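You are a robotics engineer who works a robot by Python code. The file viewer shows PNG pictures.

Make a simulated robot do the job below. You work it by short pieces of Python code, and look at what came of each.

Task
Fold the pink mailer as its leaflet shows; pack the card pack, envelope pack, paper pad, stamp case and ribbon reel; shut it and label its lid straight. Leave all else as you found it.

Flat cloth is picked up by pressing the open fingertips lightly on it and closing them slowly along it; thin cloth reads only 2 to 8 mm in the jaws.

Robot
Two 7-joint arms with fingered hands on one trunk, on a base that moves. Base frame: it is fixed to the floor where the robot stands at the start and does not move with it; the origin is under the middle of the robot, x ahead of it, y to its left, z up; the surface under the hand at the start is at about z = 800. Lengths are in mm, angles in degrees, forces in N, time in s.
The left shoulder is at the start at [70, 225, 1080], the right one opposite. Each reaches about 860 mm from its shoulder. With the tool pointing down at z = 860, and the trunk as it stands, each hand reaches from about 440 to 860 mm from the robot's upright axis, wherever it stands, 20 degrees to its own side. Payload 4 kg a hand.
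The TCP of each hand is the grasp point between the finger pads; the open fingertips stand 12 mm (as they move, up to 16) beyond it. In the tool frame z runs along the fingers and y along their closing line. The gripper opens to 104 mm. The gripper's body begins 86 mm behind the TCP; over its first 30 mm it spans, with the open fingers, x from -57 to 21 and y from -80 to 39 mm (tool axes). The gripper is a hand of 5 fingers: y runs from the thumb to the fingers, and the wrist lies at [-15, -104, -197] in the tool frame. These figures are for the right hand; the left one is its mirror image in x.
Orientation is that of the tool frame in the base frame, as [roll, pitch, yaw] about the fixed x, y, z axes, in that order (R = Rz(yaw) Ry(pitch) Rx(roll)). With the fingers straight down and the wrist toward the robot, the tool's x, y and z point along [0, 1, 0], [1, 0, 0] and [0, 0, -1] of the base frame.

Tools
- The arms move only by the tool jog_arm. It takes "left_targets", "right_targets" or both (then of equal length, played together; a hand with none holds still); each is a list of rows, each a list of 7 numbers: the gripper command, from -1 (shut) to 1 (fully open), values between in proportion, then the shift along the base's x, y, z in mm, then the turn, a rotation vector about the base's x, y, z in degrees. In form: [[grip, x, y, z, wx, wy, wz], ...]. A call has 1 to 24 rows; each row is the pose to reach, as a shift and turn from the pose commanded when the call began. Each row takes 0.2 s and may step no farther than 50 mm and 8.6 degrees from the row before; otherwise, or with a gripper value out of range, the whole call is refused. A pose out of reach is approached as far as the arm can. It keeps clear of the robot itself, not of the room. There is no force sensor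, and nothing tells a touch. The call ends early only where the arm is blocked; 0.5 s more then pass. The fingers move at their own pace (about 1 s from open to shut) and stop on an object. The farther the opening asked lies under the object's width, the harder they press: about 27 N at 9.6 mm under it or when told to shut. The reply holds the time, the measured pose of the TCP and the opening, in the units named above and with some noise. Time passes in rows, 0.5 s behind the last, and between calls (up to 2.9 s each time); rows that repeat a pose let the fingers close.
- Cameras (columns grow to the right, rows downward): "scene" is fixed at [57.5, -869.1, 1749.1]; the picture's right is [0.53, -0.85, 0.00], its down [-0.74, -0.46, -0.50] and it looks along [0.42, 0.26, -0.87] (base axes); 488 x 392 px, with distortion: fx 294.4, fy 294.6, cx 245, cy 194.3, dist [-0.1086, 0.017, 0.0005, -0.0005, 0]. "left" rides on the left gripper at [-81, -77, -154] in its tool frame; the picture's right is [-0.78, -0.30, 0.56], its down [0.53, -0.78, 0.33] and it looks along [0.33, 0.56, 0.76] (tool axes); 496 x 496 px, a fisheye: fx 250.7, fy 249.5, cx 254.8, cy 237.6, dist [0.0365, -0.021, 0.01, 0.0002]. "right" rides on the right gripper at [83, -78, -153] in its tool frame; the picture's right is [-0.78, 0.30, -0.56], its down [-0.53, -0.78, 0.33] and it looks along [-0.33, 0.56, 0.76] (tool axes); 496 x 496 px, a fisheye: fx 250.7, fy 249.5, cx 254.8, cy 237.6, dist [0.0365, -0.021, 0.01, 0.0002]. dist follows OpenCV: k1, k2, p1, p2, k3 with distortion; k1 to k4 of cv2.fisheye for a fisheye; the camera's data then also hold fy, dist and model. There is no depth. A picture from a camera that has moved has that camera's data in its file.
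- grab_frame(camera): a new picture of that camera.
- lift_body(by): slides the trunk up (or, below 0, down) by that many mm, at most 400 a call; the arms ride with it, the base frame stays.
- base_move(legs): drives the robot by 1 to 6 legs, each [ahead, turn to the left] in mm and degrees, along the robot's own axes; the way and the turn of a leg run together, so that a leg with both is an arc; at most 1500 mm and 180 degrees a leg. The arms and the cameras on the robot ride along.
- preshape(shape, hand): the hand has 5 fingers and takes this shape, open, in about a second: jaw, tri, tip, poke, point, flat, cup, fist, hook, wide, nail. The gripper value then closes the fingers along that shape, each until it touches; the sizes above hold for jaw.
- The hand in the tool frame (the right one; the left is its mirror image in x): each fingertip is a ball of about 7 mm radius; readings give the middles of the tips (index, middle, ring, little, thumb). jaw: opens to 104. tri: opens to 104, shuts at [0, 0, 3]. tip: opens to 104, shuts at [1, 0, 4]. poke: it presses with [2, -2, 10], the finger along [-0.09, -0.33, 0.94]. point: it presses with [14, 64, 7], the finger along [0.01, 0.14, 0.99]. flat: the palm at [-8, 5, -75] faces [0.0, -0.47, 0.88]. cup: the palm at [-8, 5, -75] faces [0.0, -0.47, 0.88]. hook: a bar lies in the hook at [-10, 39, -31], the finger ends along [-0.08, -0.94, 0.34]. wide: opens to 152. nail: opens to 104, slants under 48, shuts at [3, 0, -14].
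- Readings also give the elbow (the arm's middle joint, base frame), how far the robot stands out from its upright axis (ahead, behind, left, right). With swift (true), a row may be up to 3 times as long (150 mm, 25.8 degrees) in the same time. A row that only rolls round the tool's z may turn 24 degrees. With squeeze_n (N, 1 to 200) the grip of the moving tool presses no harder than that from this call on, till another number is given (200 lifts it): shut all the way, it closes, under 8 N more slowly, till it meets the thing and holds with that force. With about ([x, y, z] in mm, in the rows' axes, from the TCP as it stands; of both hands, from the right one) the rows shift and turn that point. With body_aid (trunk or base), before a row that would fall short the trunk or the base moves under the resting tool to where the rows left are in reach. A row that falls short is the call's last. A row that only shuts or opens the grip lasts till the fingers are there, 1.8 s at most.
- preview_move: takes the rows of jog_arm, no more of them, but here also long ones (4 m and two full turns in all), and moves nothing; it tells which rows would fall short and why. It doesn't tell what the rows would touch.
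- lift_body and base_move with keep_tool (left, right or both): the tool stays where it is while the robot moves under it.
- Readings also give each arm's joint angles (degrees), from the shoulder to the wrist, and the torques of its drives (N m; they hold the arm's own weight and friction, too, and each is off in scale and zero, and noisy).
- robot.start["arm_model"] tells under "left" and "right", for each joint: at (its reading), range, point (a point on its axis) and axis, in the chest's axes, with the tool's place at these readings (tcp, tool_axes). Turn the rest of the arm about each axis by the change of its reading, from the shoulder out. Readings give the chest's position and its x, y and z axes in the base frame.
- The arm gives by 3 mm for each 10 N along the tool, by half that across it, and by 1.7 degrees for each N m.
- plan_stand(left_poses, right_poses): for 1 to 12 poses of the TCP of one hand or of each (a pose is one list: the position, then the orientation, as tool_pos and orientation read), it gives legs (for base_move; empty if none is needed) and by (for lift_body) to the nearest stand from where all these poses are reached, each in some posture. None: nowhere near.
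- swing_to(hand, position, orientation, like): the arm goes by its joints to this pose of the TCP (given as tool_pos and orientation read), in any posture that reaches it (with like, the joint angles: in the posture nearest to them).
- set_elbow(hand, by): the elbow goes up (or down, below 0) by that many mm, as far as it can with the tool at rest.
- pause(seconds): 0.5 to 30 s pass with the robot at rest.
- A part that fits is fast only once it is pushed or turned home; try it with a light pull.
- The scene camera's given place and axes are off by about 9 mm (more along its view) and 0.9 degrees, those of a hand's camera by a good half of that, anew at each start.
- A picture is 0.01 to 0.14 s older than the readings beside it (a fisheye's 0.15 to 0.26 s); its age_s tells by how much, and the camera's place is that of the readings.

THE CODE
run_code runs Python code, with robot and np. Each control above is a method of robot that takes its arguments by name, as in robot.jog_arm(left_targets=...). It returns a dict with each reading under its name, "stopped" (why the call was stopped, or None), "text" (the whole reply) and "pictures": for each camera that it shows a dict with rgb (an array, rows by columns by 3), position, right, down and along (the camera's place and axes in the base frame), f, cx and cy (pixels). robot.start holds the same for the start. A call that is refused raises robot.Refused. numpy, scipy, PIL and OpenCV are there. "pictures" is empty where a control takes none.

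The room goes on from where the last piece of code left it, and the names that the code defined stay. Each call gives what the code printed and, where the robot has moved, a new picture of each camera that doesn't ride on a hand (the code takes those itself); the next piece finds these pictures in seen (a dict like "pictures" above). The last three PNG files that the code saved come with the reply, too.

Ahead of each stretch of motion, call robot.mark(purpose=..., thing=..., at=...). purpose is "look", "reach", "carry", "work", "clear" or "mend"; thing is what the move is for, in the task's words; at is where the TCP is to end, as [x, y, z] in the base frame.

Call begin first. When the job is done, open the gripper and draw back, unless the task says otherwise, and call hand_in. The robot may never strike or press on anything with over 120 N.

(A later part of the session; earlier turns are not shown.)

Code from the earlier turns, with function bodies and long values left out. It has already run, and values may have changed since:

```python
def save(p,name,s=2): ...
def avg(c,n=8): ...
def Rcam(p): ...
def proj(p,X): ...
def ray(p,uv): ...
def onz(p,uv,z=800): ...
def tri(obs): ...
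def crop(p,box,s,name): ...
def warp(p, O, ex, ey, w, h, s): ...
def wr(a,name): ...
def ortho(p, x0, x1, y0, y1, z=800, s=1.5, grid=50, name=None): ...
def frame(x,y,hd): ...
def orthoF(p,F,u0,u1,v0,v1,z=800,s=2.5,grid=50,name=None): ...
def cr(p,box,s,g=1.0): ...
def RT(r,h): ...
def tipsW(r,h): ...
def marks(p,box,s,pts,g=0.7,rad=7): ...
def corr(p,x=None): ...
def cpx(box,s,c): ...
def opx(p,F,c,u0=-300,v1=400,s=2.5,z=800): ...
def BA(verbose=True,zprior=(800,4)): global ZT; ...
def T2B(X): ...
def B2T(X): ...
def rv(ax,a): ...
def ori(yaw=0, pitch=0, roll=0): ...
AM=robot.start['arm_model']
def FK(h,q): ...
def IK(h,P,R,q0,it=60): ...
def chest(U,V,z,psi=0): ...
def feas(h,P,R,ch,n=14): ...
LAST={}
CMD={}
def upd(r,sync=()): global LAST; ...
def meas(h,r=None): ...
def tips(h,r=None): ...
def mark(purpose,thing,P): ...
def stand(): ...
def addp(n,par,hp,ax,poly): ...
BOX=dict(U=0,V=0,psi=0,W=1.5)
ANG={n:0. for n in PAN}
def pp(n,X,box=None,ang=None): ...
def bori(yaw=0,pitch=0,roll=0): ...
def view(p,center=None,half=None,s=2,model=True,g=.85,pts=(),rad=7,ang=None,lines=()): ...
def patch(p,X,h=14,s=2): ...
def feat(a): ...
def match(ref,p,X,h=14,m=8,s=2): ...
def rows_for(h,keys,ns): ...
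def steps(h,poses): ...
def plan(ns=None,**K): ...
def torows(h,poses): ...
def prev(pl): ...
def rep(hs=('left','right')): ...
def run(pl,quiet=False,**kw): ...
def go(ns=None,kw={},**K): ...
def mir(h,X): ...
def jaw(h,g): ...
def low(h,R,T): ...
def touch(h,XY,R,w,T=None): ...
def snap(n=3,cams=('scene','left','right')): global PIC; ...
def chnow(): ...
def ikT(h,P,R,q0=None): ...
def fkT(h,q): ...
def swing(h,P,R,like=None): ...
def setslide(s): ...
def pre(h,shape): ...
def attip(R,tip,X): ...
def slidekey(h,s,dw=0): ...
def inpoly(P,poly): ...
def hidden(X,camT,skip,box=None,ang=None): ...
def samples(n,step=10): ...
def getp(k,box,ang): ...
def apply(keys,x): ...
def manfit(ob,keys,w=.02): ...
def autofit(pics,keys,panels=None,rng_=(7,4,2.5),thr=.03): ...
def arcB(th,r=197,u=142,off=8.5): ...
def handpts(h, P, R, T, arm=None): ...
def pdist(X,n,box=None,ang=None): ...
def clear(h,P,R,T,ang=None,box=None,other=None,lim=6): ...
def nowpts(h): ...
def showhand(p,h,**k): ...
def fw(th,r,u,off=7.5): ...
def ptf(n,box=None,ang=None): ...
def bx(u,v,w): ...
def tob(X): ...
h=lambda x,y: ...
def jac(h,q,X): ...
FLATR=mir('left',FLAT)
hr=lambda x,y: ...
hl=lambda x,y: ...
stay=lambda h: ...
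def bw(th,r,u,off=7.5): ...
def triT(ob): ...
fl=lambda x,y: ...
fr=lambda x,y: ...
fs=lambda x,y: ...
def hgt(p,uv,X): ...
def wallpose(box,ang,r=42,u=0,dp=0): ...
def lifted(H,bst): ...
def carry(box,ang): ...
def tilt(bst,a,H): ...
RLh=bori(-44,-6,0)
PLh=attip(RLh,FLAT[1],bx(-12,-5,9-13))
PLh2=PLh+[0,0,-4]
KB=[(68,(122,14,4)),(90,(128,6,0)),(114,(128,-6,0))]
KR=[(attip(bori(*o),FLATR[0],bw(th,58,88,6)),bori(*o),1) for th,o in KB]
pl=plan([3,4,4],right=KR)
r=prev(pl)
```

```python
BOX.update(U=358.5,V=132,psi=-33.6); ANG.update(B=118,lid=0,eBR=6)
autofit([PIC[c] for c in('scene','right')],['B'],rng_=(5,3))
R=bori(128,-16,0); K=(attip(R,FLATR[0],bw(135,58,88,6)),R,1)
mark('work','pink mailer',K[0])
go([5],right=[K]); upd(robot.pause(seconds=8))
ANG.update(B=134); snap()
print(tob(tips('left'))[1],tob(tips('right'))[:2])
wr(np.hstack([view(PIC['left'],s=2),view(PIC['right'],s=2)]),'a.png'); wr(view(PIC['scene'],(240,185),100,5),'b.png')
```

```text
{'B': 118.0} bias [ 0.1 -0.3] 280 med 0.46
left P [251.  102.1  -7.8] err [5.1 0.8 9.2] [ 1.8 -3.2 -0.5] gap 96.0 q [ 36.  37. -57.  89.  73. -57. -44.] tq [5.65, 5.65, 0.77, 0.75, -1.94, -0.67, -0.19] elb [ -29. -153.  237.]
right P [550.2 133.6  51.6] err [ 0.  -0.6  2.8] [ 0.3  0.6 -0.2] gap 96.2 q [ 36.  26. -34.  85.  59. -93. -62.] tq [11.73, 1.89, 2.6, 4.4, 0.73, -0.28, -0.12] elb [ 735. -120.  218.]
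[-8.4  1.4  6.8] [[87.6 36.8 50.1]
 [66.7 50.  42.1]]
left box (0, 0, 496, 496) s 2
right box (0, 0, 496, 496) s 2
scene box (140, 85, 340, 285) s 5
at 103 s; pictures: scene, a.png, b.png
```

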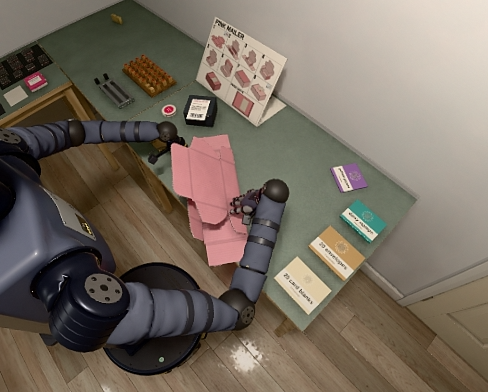

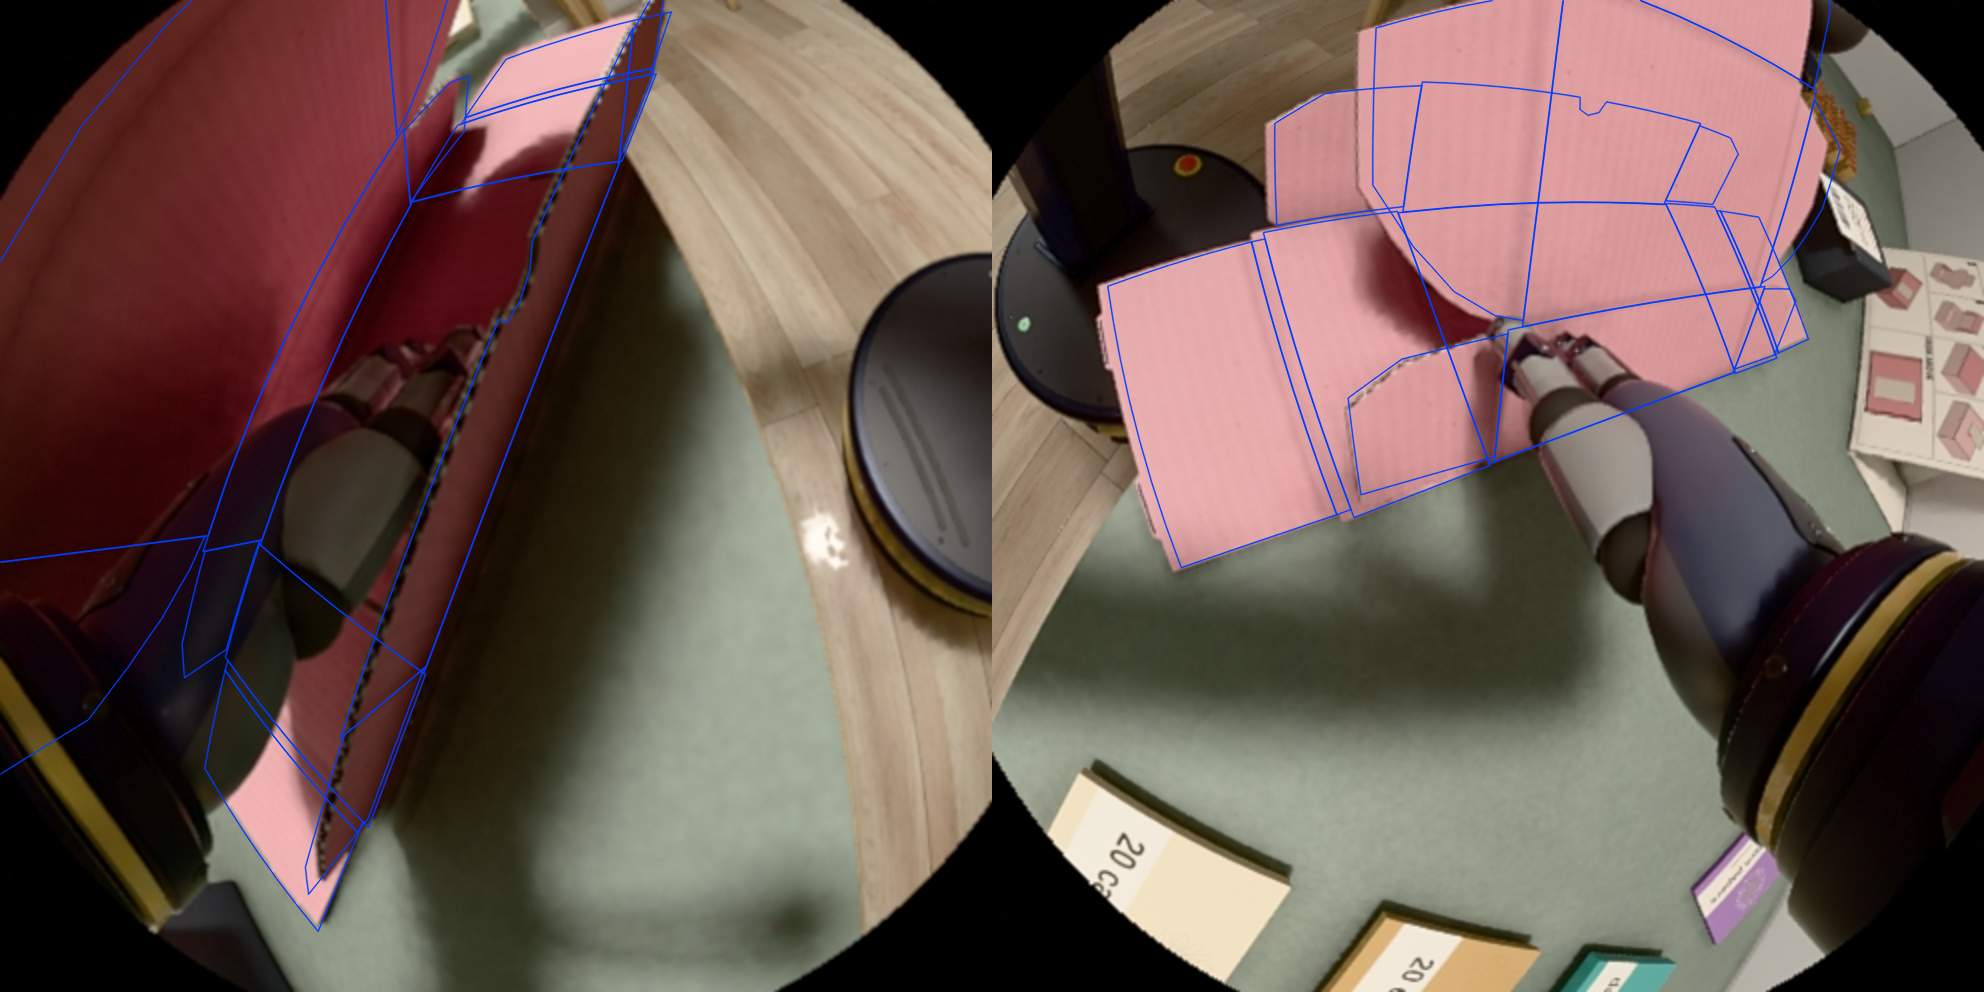

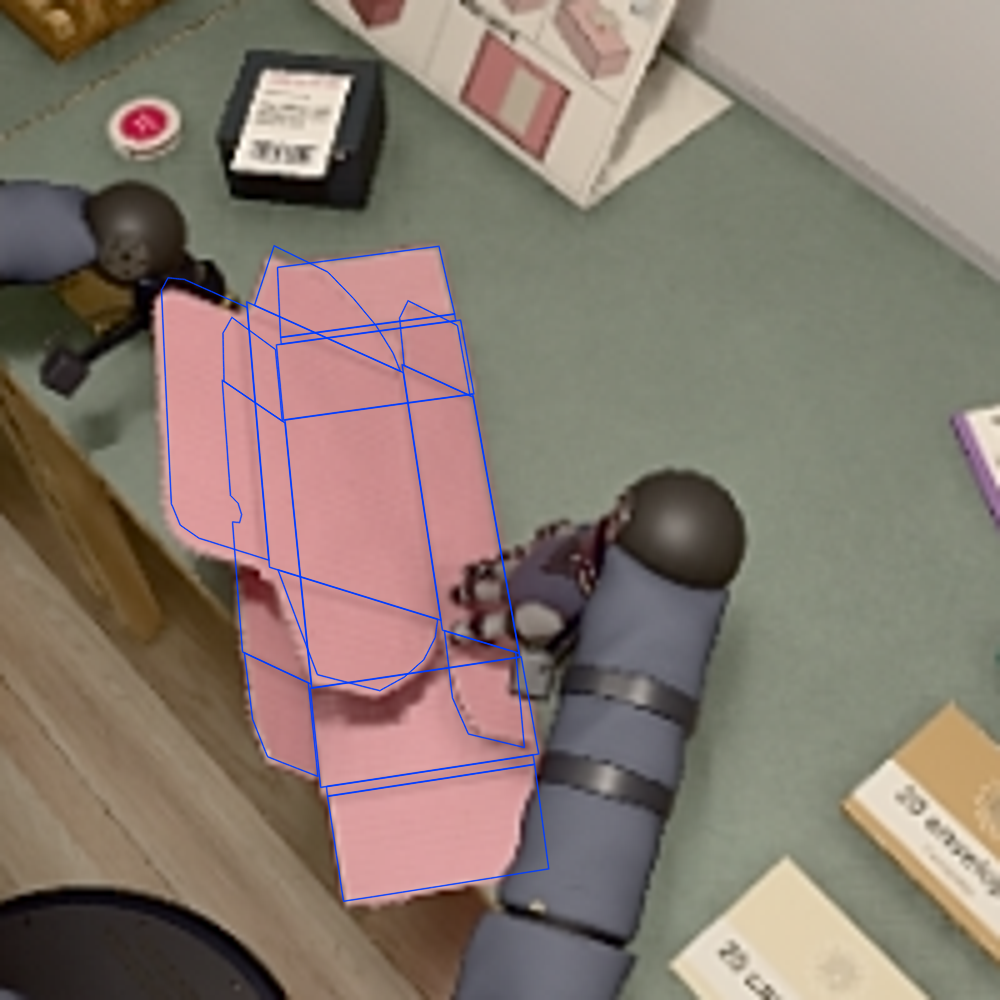

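```python
KB=[(112,58,88,(126,-10,0)),(85,56,90,(122,-4,0)),(58,54,105,(114,0,0))]
KR=[(attip(bori(*o),FLATR[0],bw(th,r_,u,6)),bori(*o),1) for th,r_,u,o in KB]
mark('clear','pink mailer',KR[-1][0])
PLh3=PLh+[0,0,3]
pl=plan([3,3,3],right=KR,left=[(PLh2,RLh,1),(PLh,RLh,1),(PLh3,RLh,1)]); r=prev(pl); assert 'short' not in r['text']
run(pl)
ANG.update(B=66,eBR=3); snap()
autofit([PIC[c] for c in('scene','left','right')],['U','V','psi','B','eBR'],rng_=(14,9,6,4,2.5))
print(tob(tips('left'))[1],tob(tips('right')))
wr(np.hstack([view(PIC['left'],s=2),view(PIC['right'],s=2)]),'a.png'); wr(view(PIC['scene'],(240,185),100,5),'b.png')
```

```text
9 rows: every row is in reach
left fingertips at the last pose, as now bent (base frame): [[454.0, -478.0, 805.0], [477.0, -488.0, 798.0], [499.0, -480.0, 804.0], [521.0, -460.0, 818.0], [427.0, -441.0, 831.0]]
right fingertips at the last pose, as now bent (base frame): [[460.0, -648.0, 844.0], [486.0, -648.0, 838.0], [500.0, -667.0, 839.0], [513.0, -695.0, 855.0], [417.0, -672.0, 866.0]]
left P [250.7 102.3  -3.6] err [4.8 0.9 6.4] [ 1.2 -2.1 -0.3] gap 96.0 q [ 37.  37. -57.  89.  72. -59. -43.] tq [7.95, 4.97, 2.07, 2.02, -1.42, -0.56, -0.2] elb [ -30. -151.  238.]
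right P [601.2 160.   23.7] err [-1.   0.2  4.9] [-0.3  0.9 -0.5] gap 0.0 q [ 30.  29. -21.  74.  70. -82. -70.] tq [9.62, 5.87, 1.64, 3.95, -0.15, -0.58, -0.43] elb [ 758. -147.  207.]
{'U': 359.4, 'V': 130.8, 'psi': -33.6, 'B': 69.0, 'eBR': 2.8} bias [0.2 0.2 1.3] 350 med 0.45
[-11.3   1.6   7.5] [[104.1 111.3  45.5]
 [ 83.6 126.3  44.5]
 [ 85.3 150.9  44.3]
 [ 94.9 179.2  60.7]
 [146.  100.6  73.1]]
left box (0, 0, 496, 496) s 2
right box (0, 0, 496, 496) s 2
scene box (140, 85, 340, 285) s 5
at 105 s; pictures: scene, a.png, b.png
```

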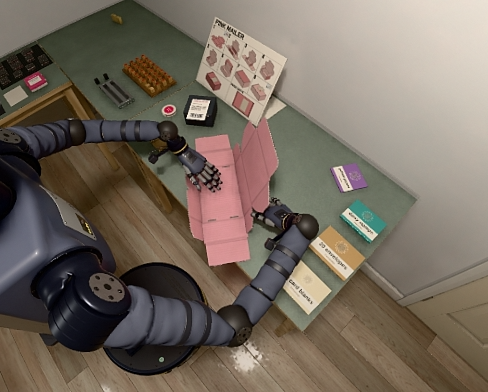

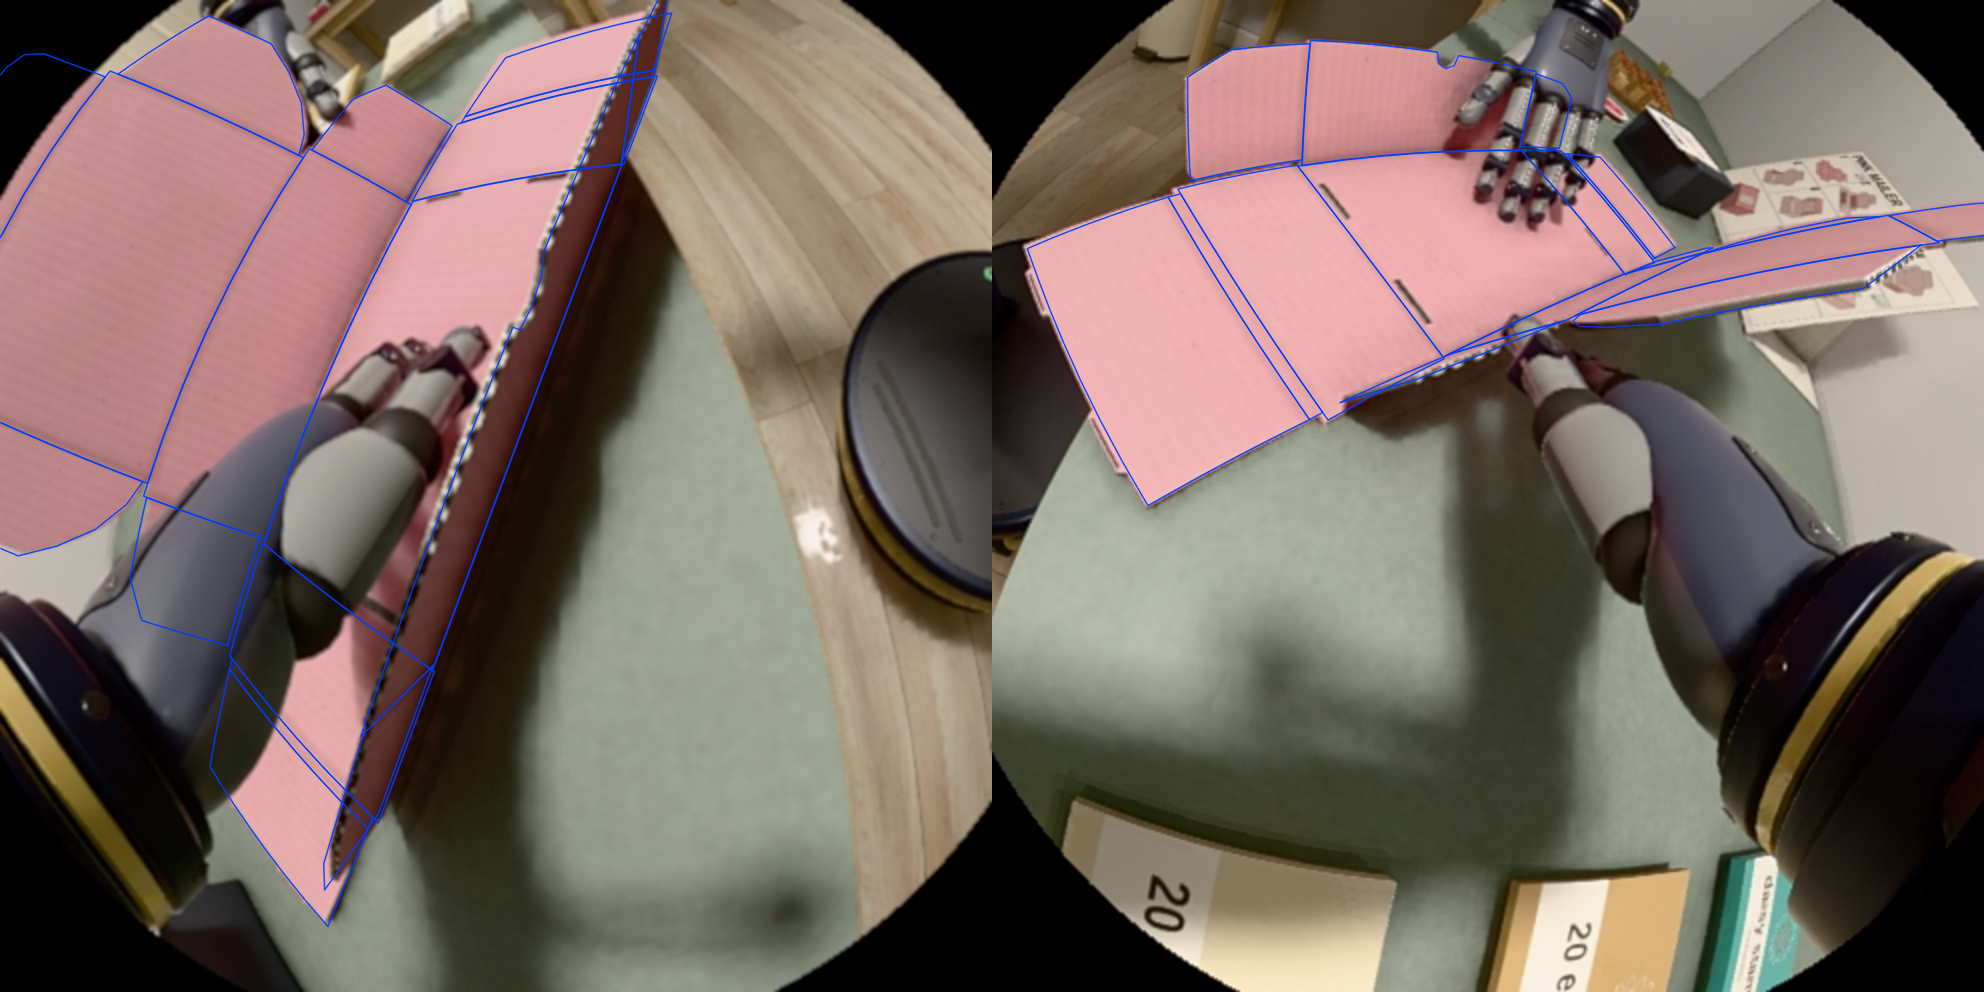

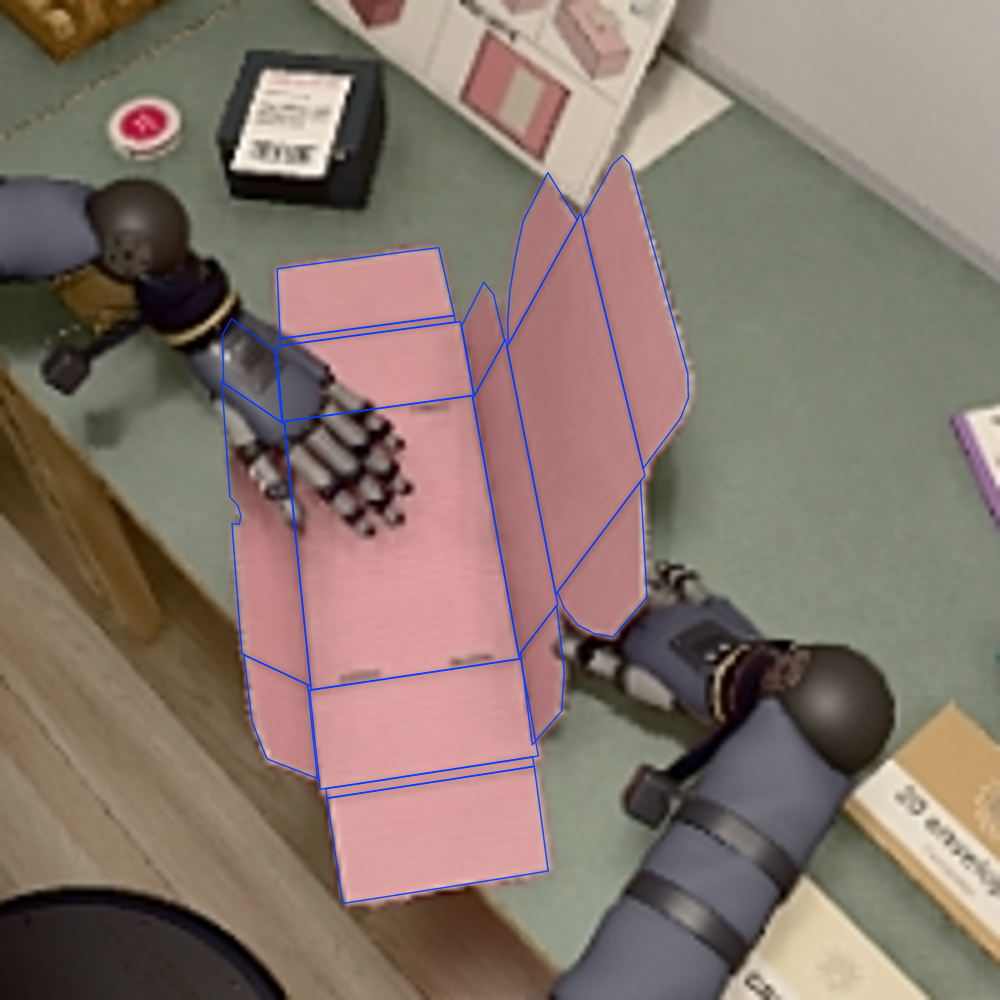

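```python
ANG.update(B=66,eBR=0,F=62)
def earpt(e,phi,s,r,off=7.5,ang=None):
    sg=1 if e[-1]=='R' else -1; fb=1 if e[1]=='B' else -1
    return pp(e,(sg*(112.5+s),fb*(74+r),-off),None,dict(ang or ANG,**{e:phi}))
def push_pose(h,e,phi,o,T,s=56,r=26,fing=(0,1),ang=None):
    # place so that the nearest of the given fingertips touches the ear's outer face near (s,r)
    R=bori(*o); A=dict(ang or ANG,**{e:phi}); n=ptf(e,None,A)[0][:,2]
    W_=T@R.T; i=fing[int(np.argmax(W_[list(fing)]@n))]
    return attip(R,T[i],earpt(e,phi,s,r,7.5,ang)),R,i
KE=[]
for phi,o in[(-6,(108,-8,0)),(25,(100,-8,0)),(60,(88,-8,0)),(100,(68,-8,0)),(138,(48,-8,0))]:
    P,R,i=push_pose('right','eBR',phi,o,FLATR); KE.append((P,R,1))
    print(phi,i,tob(P+R@FLATR[i]),clear('right',P,R,FLATR,dict(ANG,eBR=max(phi,0)),other=nowpts('left')),[k for k in clear('right',P,R,FLATR,dict(ANG,eBR=max(phi,0),B=80)) if k[0] in 'wl'])
P,R=CMD['right']; Rz=rv([0,0,1],BOX['psi'])
pl=plan([2,3,2],right=[(P+Rz@[8,6,12],R,1),(KE[0][0]+Rz@[-8,14,14],KE[0][1],1),KE[0]])
print([{k:v for k,v in clear('right',p,r_,FLATR,dict(ANG,B=67)).items()} for p,r_,g_ in pl['right']])
mark('reach','pink mailer',KE[0][0]); run(pl)
snap(); autofit([PIC[c] for c in('scene','left','right')],['U','V','psi','B','eBR','lid'],rng_=(9,6,4,2.5)); print(tob(tips('right')))
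wr(np.hstack([view(PIC['left'],s=2),view(PIC['right'],s=2)]),'a.png')
```

```text
-6 0 [167.4  96.7  19.3] {'eBR:f0': -2.6, 'hands': (184, 'f1')} []
25 0 [166.4  69.2  31.6] {'eBR:f0': -1.7, 'hands': (173, 'f1')} []
60 0 [147.   43.7  43. ] {'eBR:f0': -0.2, 'eBR:f1': 3.0, 'hands': (148, 'f0')} []
100 1 [110.2  33.   47.7] {'eBR:f1': -0.2, 'hands': (106, 'f0')} []
138 1 [75.9 45.3 42.3] {'eBR:f1': -0.3, 'hands': (72, 'f0')} []
[{'B:f0': 5.5, 'eBR:th': -1.2, 'eBR:f0': 5.0, 'wR:f0': 2.3}, {'eBR:th': 4.4, 'wR:f0': 3.5}, {'eBR:th': 5.8}, {}, {}, {'eBR:f0': 1.7}, {'eBR:f0': -1.7}]
left P [249.9 101.4  -5.3] err [4.  0.1 4.7] [ 1.1 -2.  -0.2] gap 96.0 q [ 37.  37. -57.  89.  71. -59. -42.] tq [7.86, 4.54, 2.25, 3.31, -0.92, -0.25, -0.33] elb [ -29. -155.  239.]
right P [651.8 104.    7.8] err [ 1.4 -0.1 -0.3] [0.2 0.  0.2] gap 0.0 q [ 19.  37. -19.  88.  65. -80. -60.] tq [11.26, 6.19, 4.5, 4.9, 0.72, 0.27, -0.07] elb [ 799. -203.  202.]
{'U': 358.9, 'V': 132.4, 'psi': -33.6, 'B': 69.3, 'eBR': 3.9, 'lid': -1.4} bias [0.1 0.2 0.6] 322 med 0.42
[[172.5  98.4  15.1]
 [153.8 115.3  12.5]
 [157.  139.3  15.2]
 [167.3 165.9  33.7]
 [213.6  79.4  46. ]]
left box (0, 0, 496, 496) s 2
right box (0, 0, 496, 496) s 2
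at 108 s; pictures: scene, a.png
```

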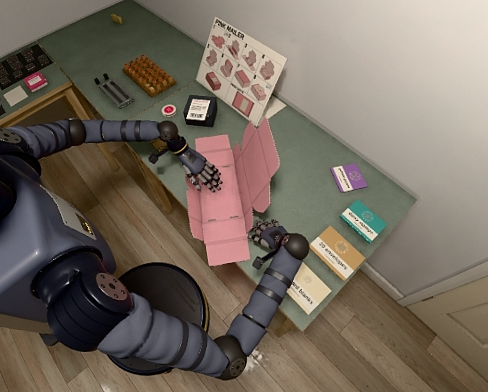

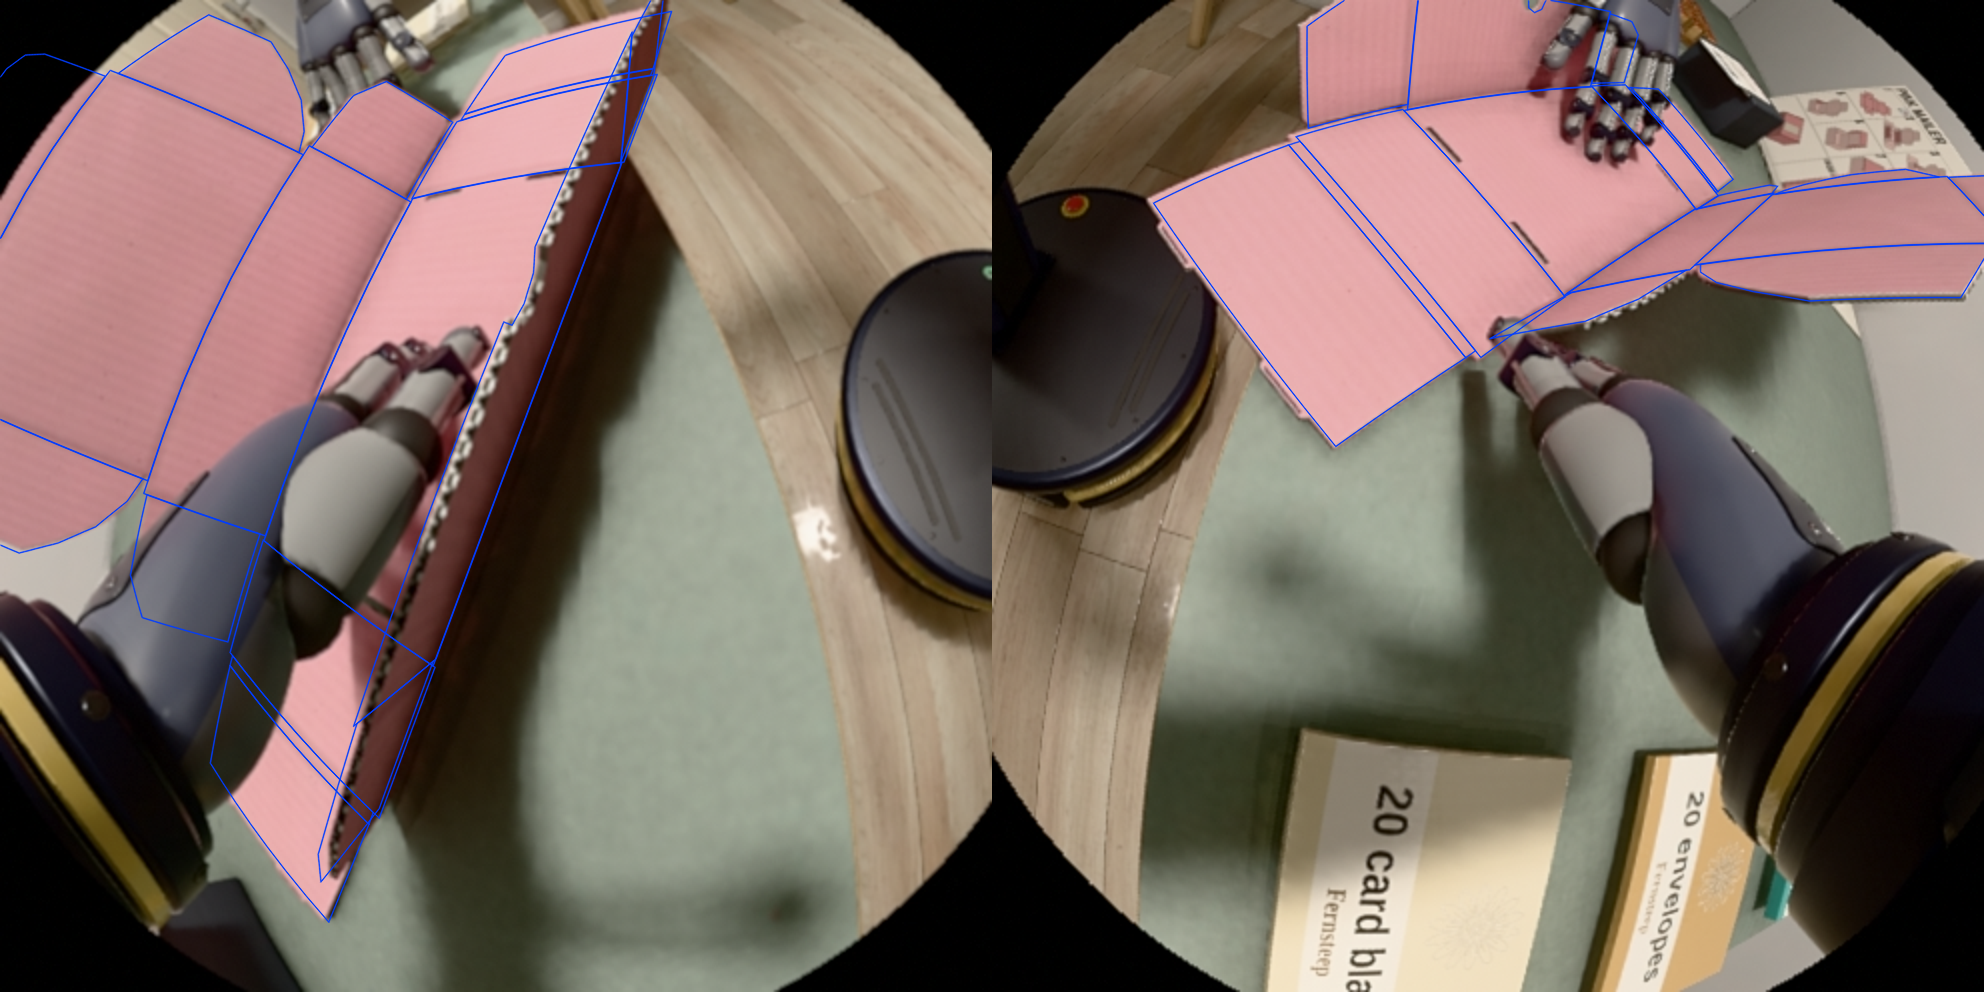

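```python
ANG.update(B=69,eBR=0,lid=-1); print(LAST['right_fingertips'],FLATR)
KE=[]
for phi,o in[(25,(100,-8,0)),(60,(88,-8,0)),(100,(68,-8,0)),(138,(48,-8,0))]:
    P,R,i=push_pose('right','eBR',phi,o,FLATR,s=53,r=28); KE.append((P,R,1))
mark('work','pink mailer',KE[-1][0])
pl=plan([3,3,3,4],right=KE); r=prev(pl); assert 'short' not in r['text']
run(pl); ANG.update(eBR=130,B=66)
snap(); print(tob(tips('right')))
wr(np.hstack([view(PIC['left'],s=2),view(PIC['right'],s=2)]),'a.png'); wr(view(PIC['scene'],(240,185),70,7),'b.png')
```

```text
[[10.7, 93.4, -20.4], [-11.2, 106.2, -19.4], [-33.0, 95.4, -20.6], [-55.1, 74.9, -36.3], [41.4, 56.3, -46.5]] [[ 12.3  95.9 -24.8]
 [-10.2 107.1 -20.3]
 [-33.4  97.9 -24.3]
 [-55.   76.5 -35.4]
 [ 40.7  57.  -46.6]]
13 rows: every row is in reach
right fingertips at the last pose, as now bent (base frame): [[427.0, -563.0, 844.0], [439.0, -585.0, 841.0], [428.0, -606.0, 843.0], [410.0, -628.0, 862.0], [394.0, -532.0, 875.0]]
left P [250.8 102.1  -2.2] err [4.9 0.7 7.8] [ 1.5 -2.3 -0.3] gap 96.0 q [ 37.  37. -57.  90.  72. -58. -43.] tq [6.0, 5.89, 1.47, 1.83, -1.33, -0.65, -0.32] elb [ -29. -155.  239.]
right P [467.3  19.1  37.3] err [ 0.7 -0.2  0.7] [-0.   0.2 -0.1] gap 95.9 q [  2.  12. -29. 121.   2. -89.  19.] tq [6.43, 0.0, 0.94, 6.66, -0.2, 0.86, -0.06] elb [ 664. -283.  124.]
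[[ 71.2  23.7  49. ]
 [ 77.8  47.2  44.2]
 [102.9  55.3  44.3]
 [131.2  59.6  62.6]
 [ 79.1 -23.4  75.7]]
left box (0, 0, 496, 496) s 2
right box (0, 0, 496, 496) s 2
scene box (170, 115, 310, 255) s 7
at 111 s; pictures: scene, a.png, b.png
```

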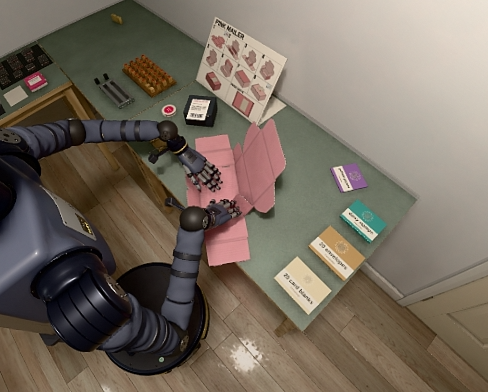

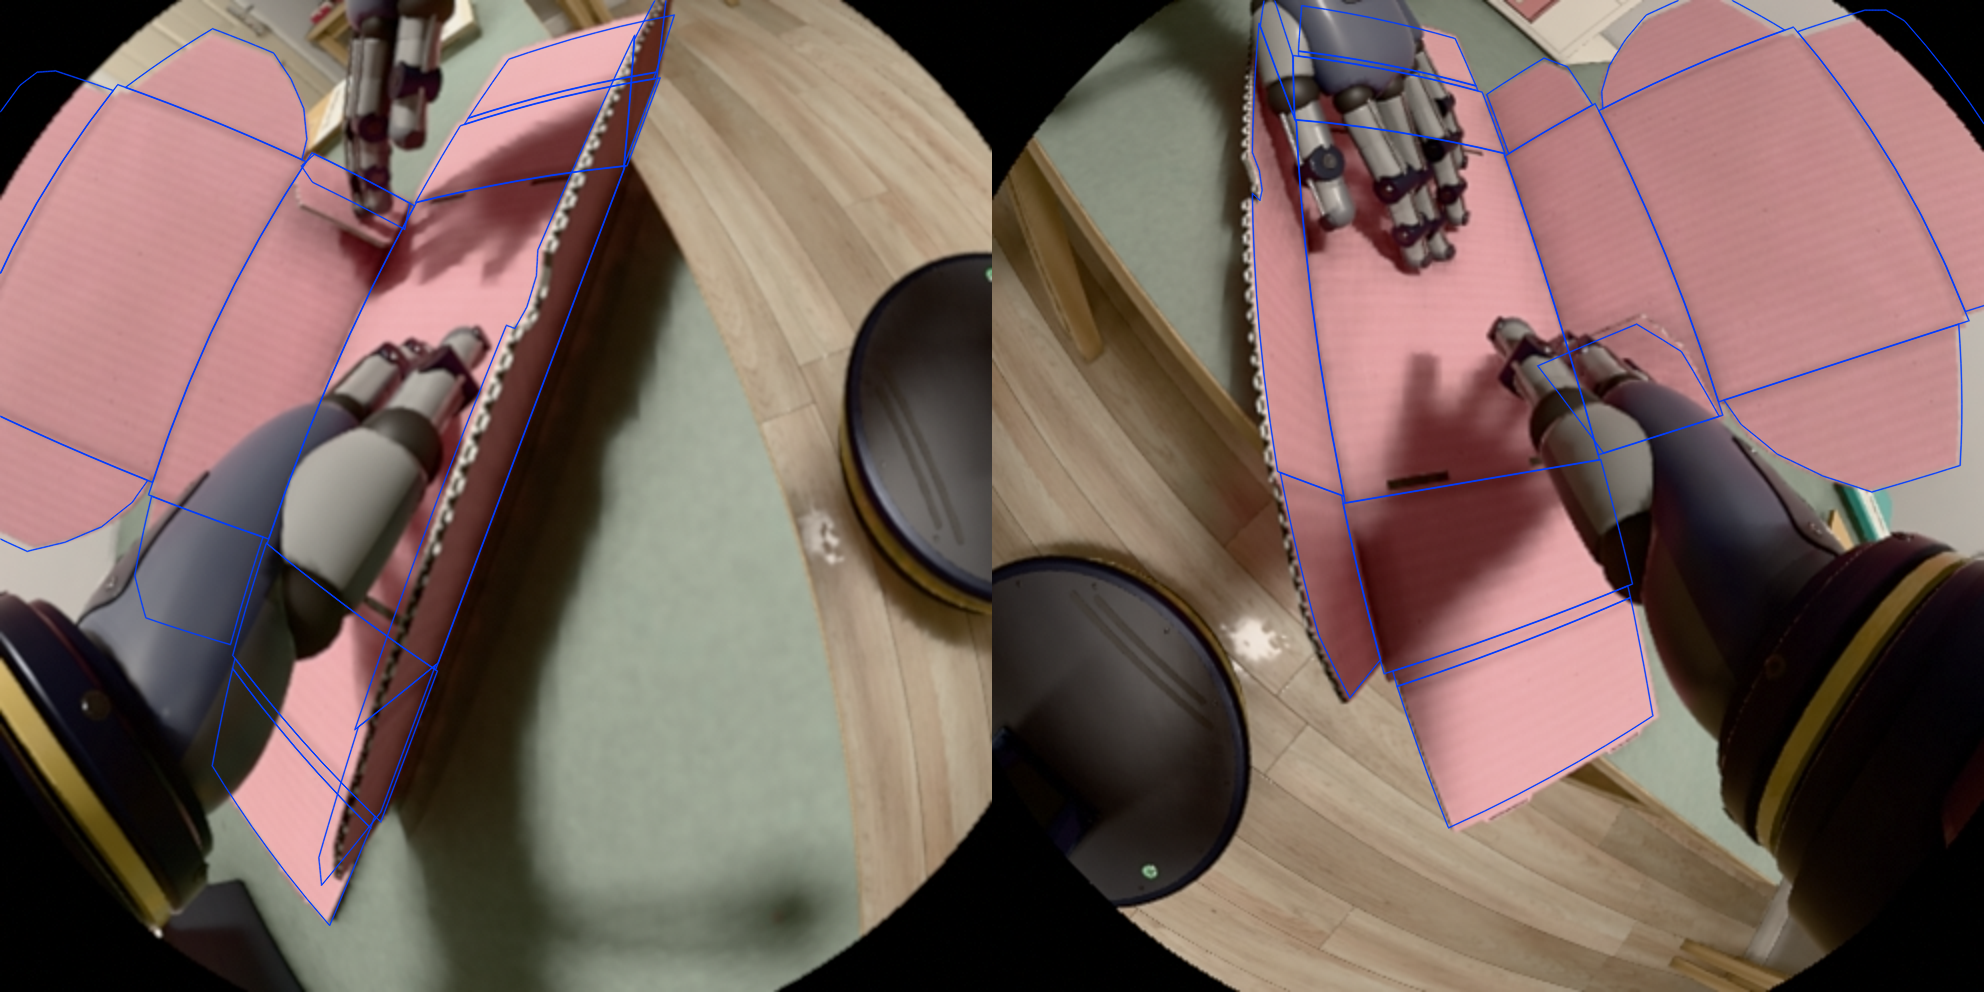

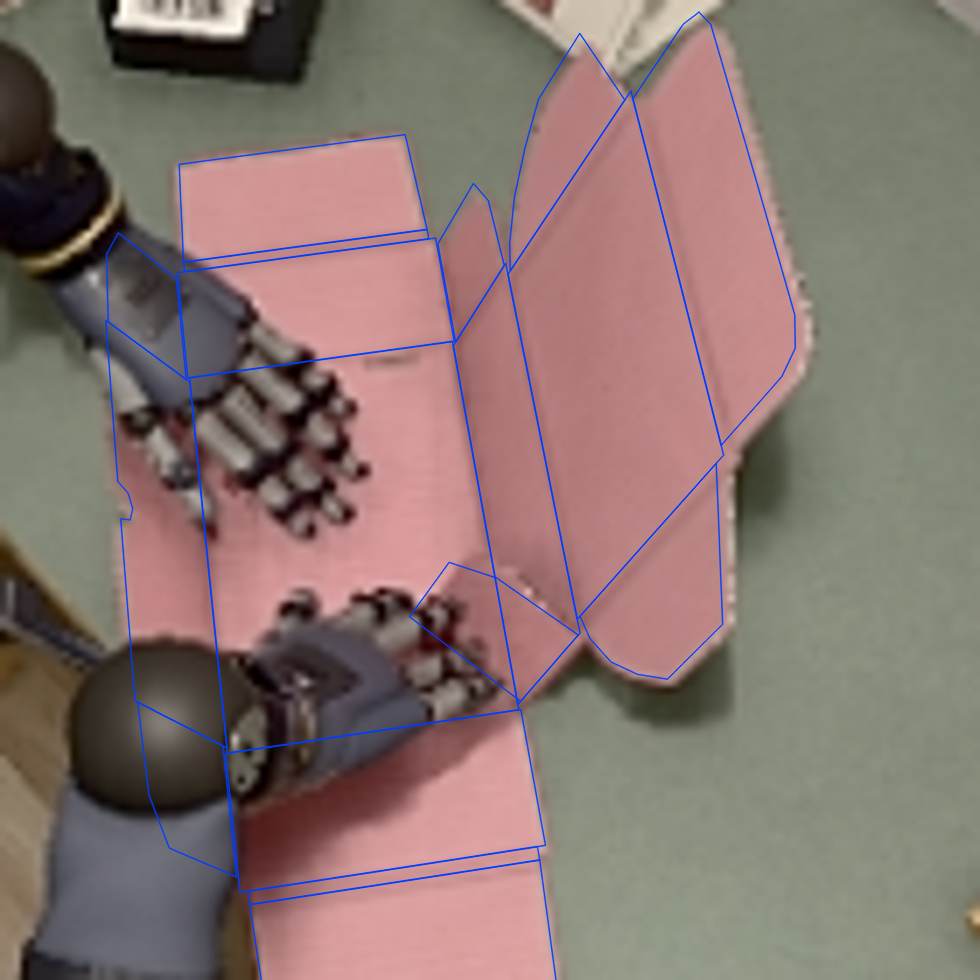

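```python
import inspect
snap()
wr(np.hstack([view(PIC['left'],model=False),view(PIC['right'],model=False)]),'a.png')
wr(view(PIC['scene'],s=3,model=False),'b.png')
```

```text
left box (0, 0, 496, 496) s 2
right box (0, 0, 496, 496) s 2
scene box (0, 0, 488, 392) s 3
at 111 s; pictures: a.png, b.png
```

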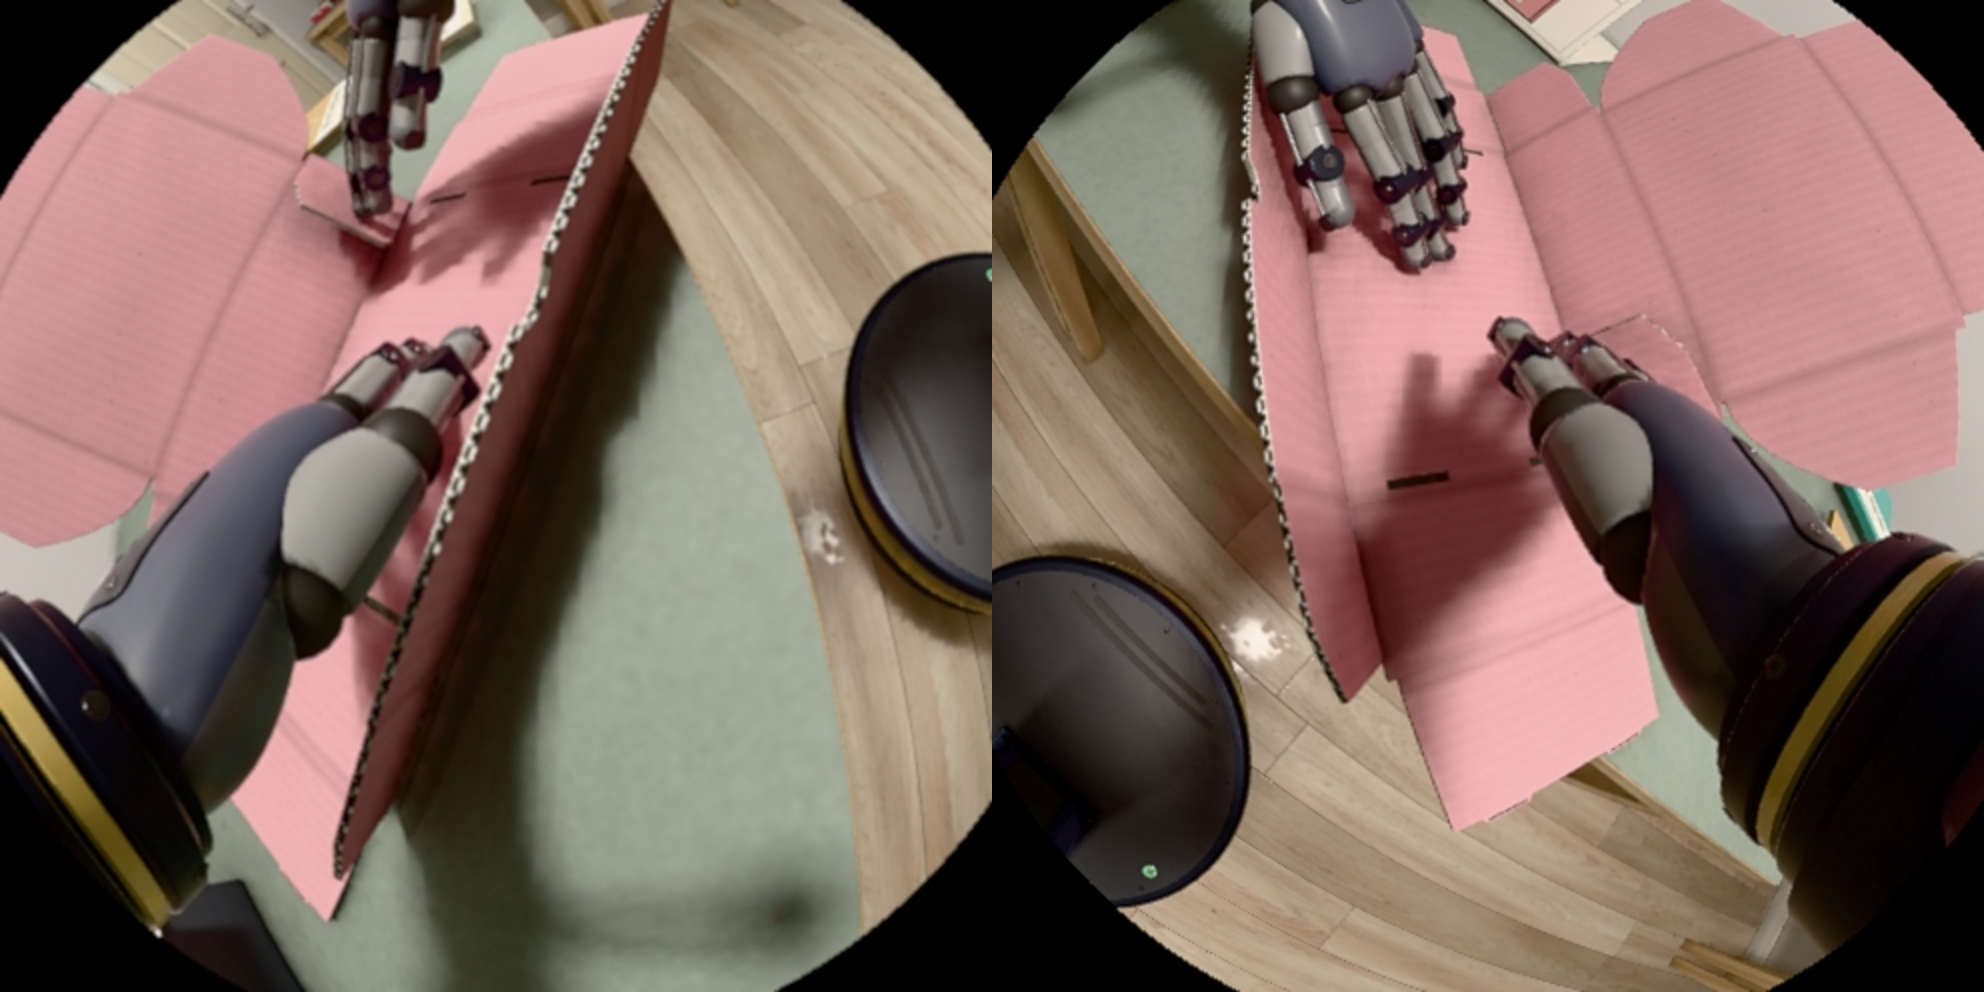

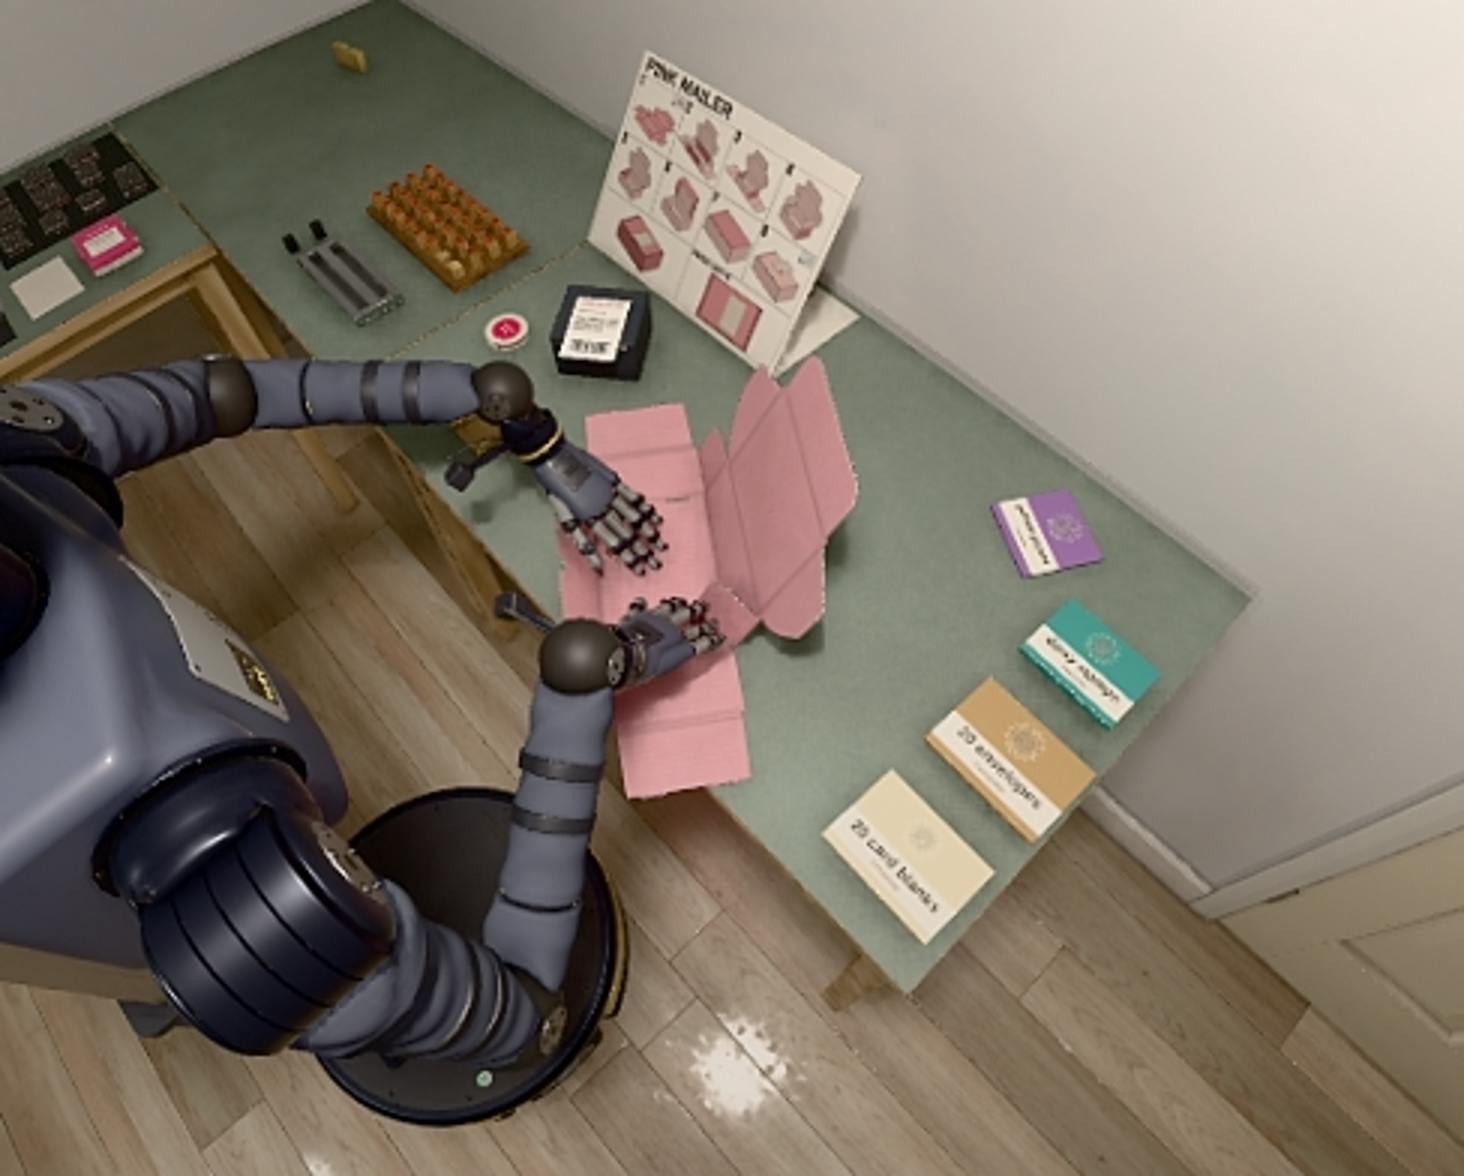

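```python
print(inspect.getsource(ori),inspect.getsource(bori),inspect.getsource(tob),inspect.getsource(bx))
rep()
print([ (n,AM['right']['range'][i]) for i,n in enumerate(range(7))])
print(tob(tips('left')).round(1)); print(tob(tips('right')).round(1))
oth=nowpts('left')
A=dict(ANG,F=62,eBR=70,B=69)
q=LAST['right_joint angles']
for phi,o in [(-12,(35,0,0)),(20,(45,-3,0)),(55,(62,-5,0)),(90,(85,-8,0)),(115,(102,-8,0)),(138,(115,-8,0))]:
    P,R,i=push_pose('right','eFR',phi,o,FLATR,s=53,r=28,ang=A)
    q,e,el=ikT('right',P,R,q)
    print(phi,o,i,tob(P+R@FLATR[i]).round(),np.round(q),round(e,1),clear('right',P,R,FLATR,dict(A,eFR=phi),other=oth))
```

```text
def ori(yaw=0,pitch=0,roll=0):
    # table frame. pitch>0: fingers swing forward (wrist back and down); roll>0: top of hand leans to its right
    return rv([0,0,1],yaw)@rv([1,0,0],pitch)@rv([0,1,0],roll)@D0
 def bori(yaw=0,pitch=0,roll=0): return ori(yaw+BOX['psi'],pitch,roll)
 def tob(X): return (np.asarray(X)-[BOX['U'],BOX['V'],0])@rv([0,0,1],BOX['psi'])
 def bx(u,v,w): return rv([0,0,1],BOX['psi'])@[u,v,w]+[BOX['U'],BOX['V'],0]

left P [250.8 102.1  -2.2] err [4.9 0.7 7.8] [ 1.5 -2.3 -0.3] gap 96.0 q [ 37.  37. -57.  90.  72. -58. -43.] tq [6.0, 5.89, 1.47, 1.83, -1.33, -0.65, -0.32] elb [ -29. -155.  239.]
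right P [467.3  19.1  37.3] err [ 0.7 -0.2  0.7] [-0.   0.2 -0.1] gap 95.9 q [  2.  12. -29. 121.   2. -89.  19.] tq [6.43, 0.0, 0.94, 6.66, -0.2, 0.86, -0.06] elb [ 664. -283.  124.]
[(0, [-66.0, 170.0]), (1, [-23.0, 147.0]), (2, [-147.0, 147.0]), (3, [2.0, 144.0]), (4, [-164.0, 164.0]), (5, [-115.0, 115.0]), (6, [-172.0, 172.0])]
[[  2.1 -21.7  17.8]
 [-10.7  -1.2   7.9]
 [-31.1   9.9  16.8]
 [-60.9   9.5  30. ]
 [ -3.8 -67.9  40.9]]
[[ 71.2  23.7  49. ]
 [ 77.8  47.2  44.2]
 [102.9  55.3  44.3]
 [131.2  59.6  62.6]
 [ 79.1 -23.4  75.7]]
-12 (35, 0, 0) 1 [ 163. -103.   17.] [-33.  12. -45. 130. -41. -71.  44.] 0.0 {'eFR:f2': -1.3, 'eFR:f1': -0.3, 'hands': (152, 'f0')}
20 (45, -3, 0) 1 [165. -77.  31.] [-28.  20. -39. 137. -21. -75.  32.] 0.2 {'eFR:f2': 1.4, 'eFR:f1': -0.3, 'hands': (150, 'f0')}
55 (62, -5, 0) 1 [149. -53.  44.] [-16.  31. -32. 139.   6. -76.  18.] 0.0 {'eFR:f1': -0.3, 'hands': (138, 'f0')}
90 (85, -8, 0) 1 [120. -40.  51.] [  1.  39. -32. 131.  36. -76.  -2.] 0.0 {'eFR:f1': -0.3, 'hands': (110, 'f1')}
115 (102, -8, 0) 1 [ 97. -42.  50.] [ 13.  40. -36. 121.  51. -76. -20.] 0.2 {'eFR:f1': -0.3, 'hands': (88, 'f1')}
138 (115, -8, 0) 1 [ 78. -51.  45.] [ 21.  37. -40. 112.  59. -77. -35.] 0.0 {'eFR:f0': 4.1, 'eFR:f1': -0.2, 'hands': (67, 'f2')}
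at 111 s; pictures: none, as the robot has not moved
```

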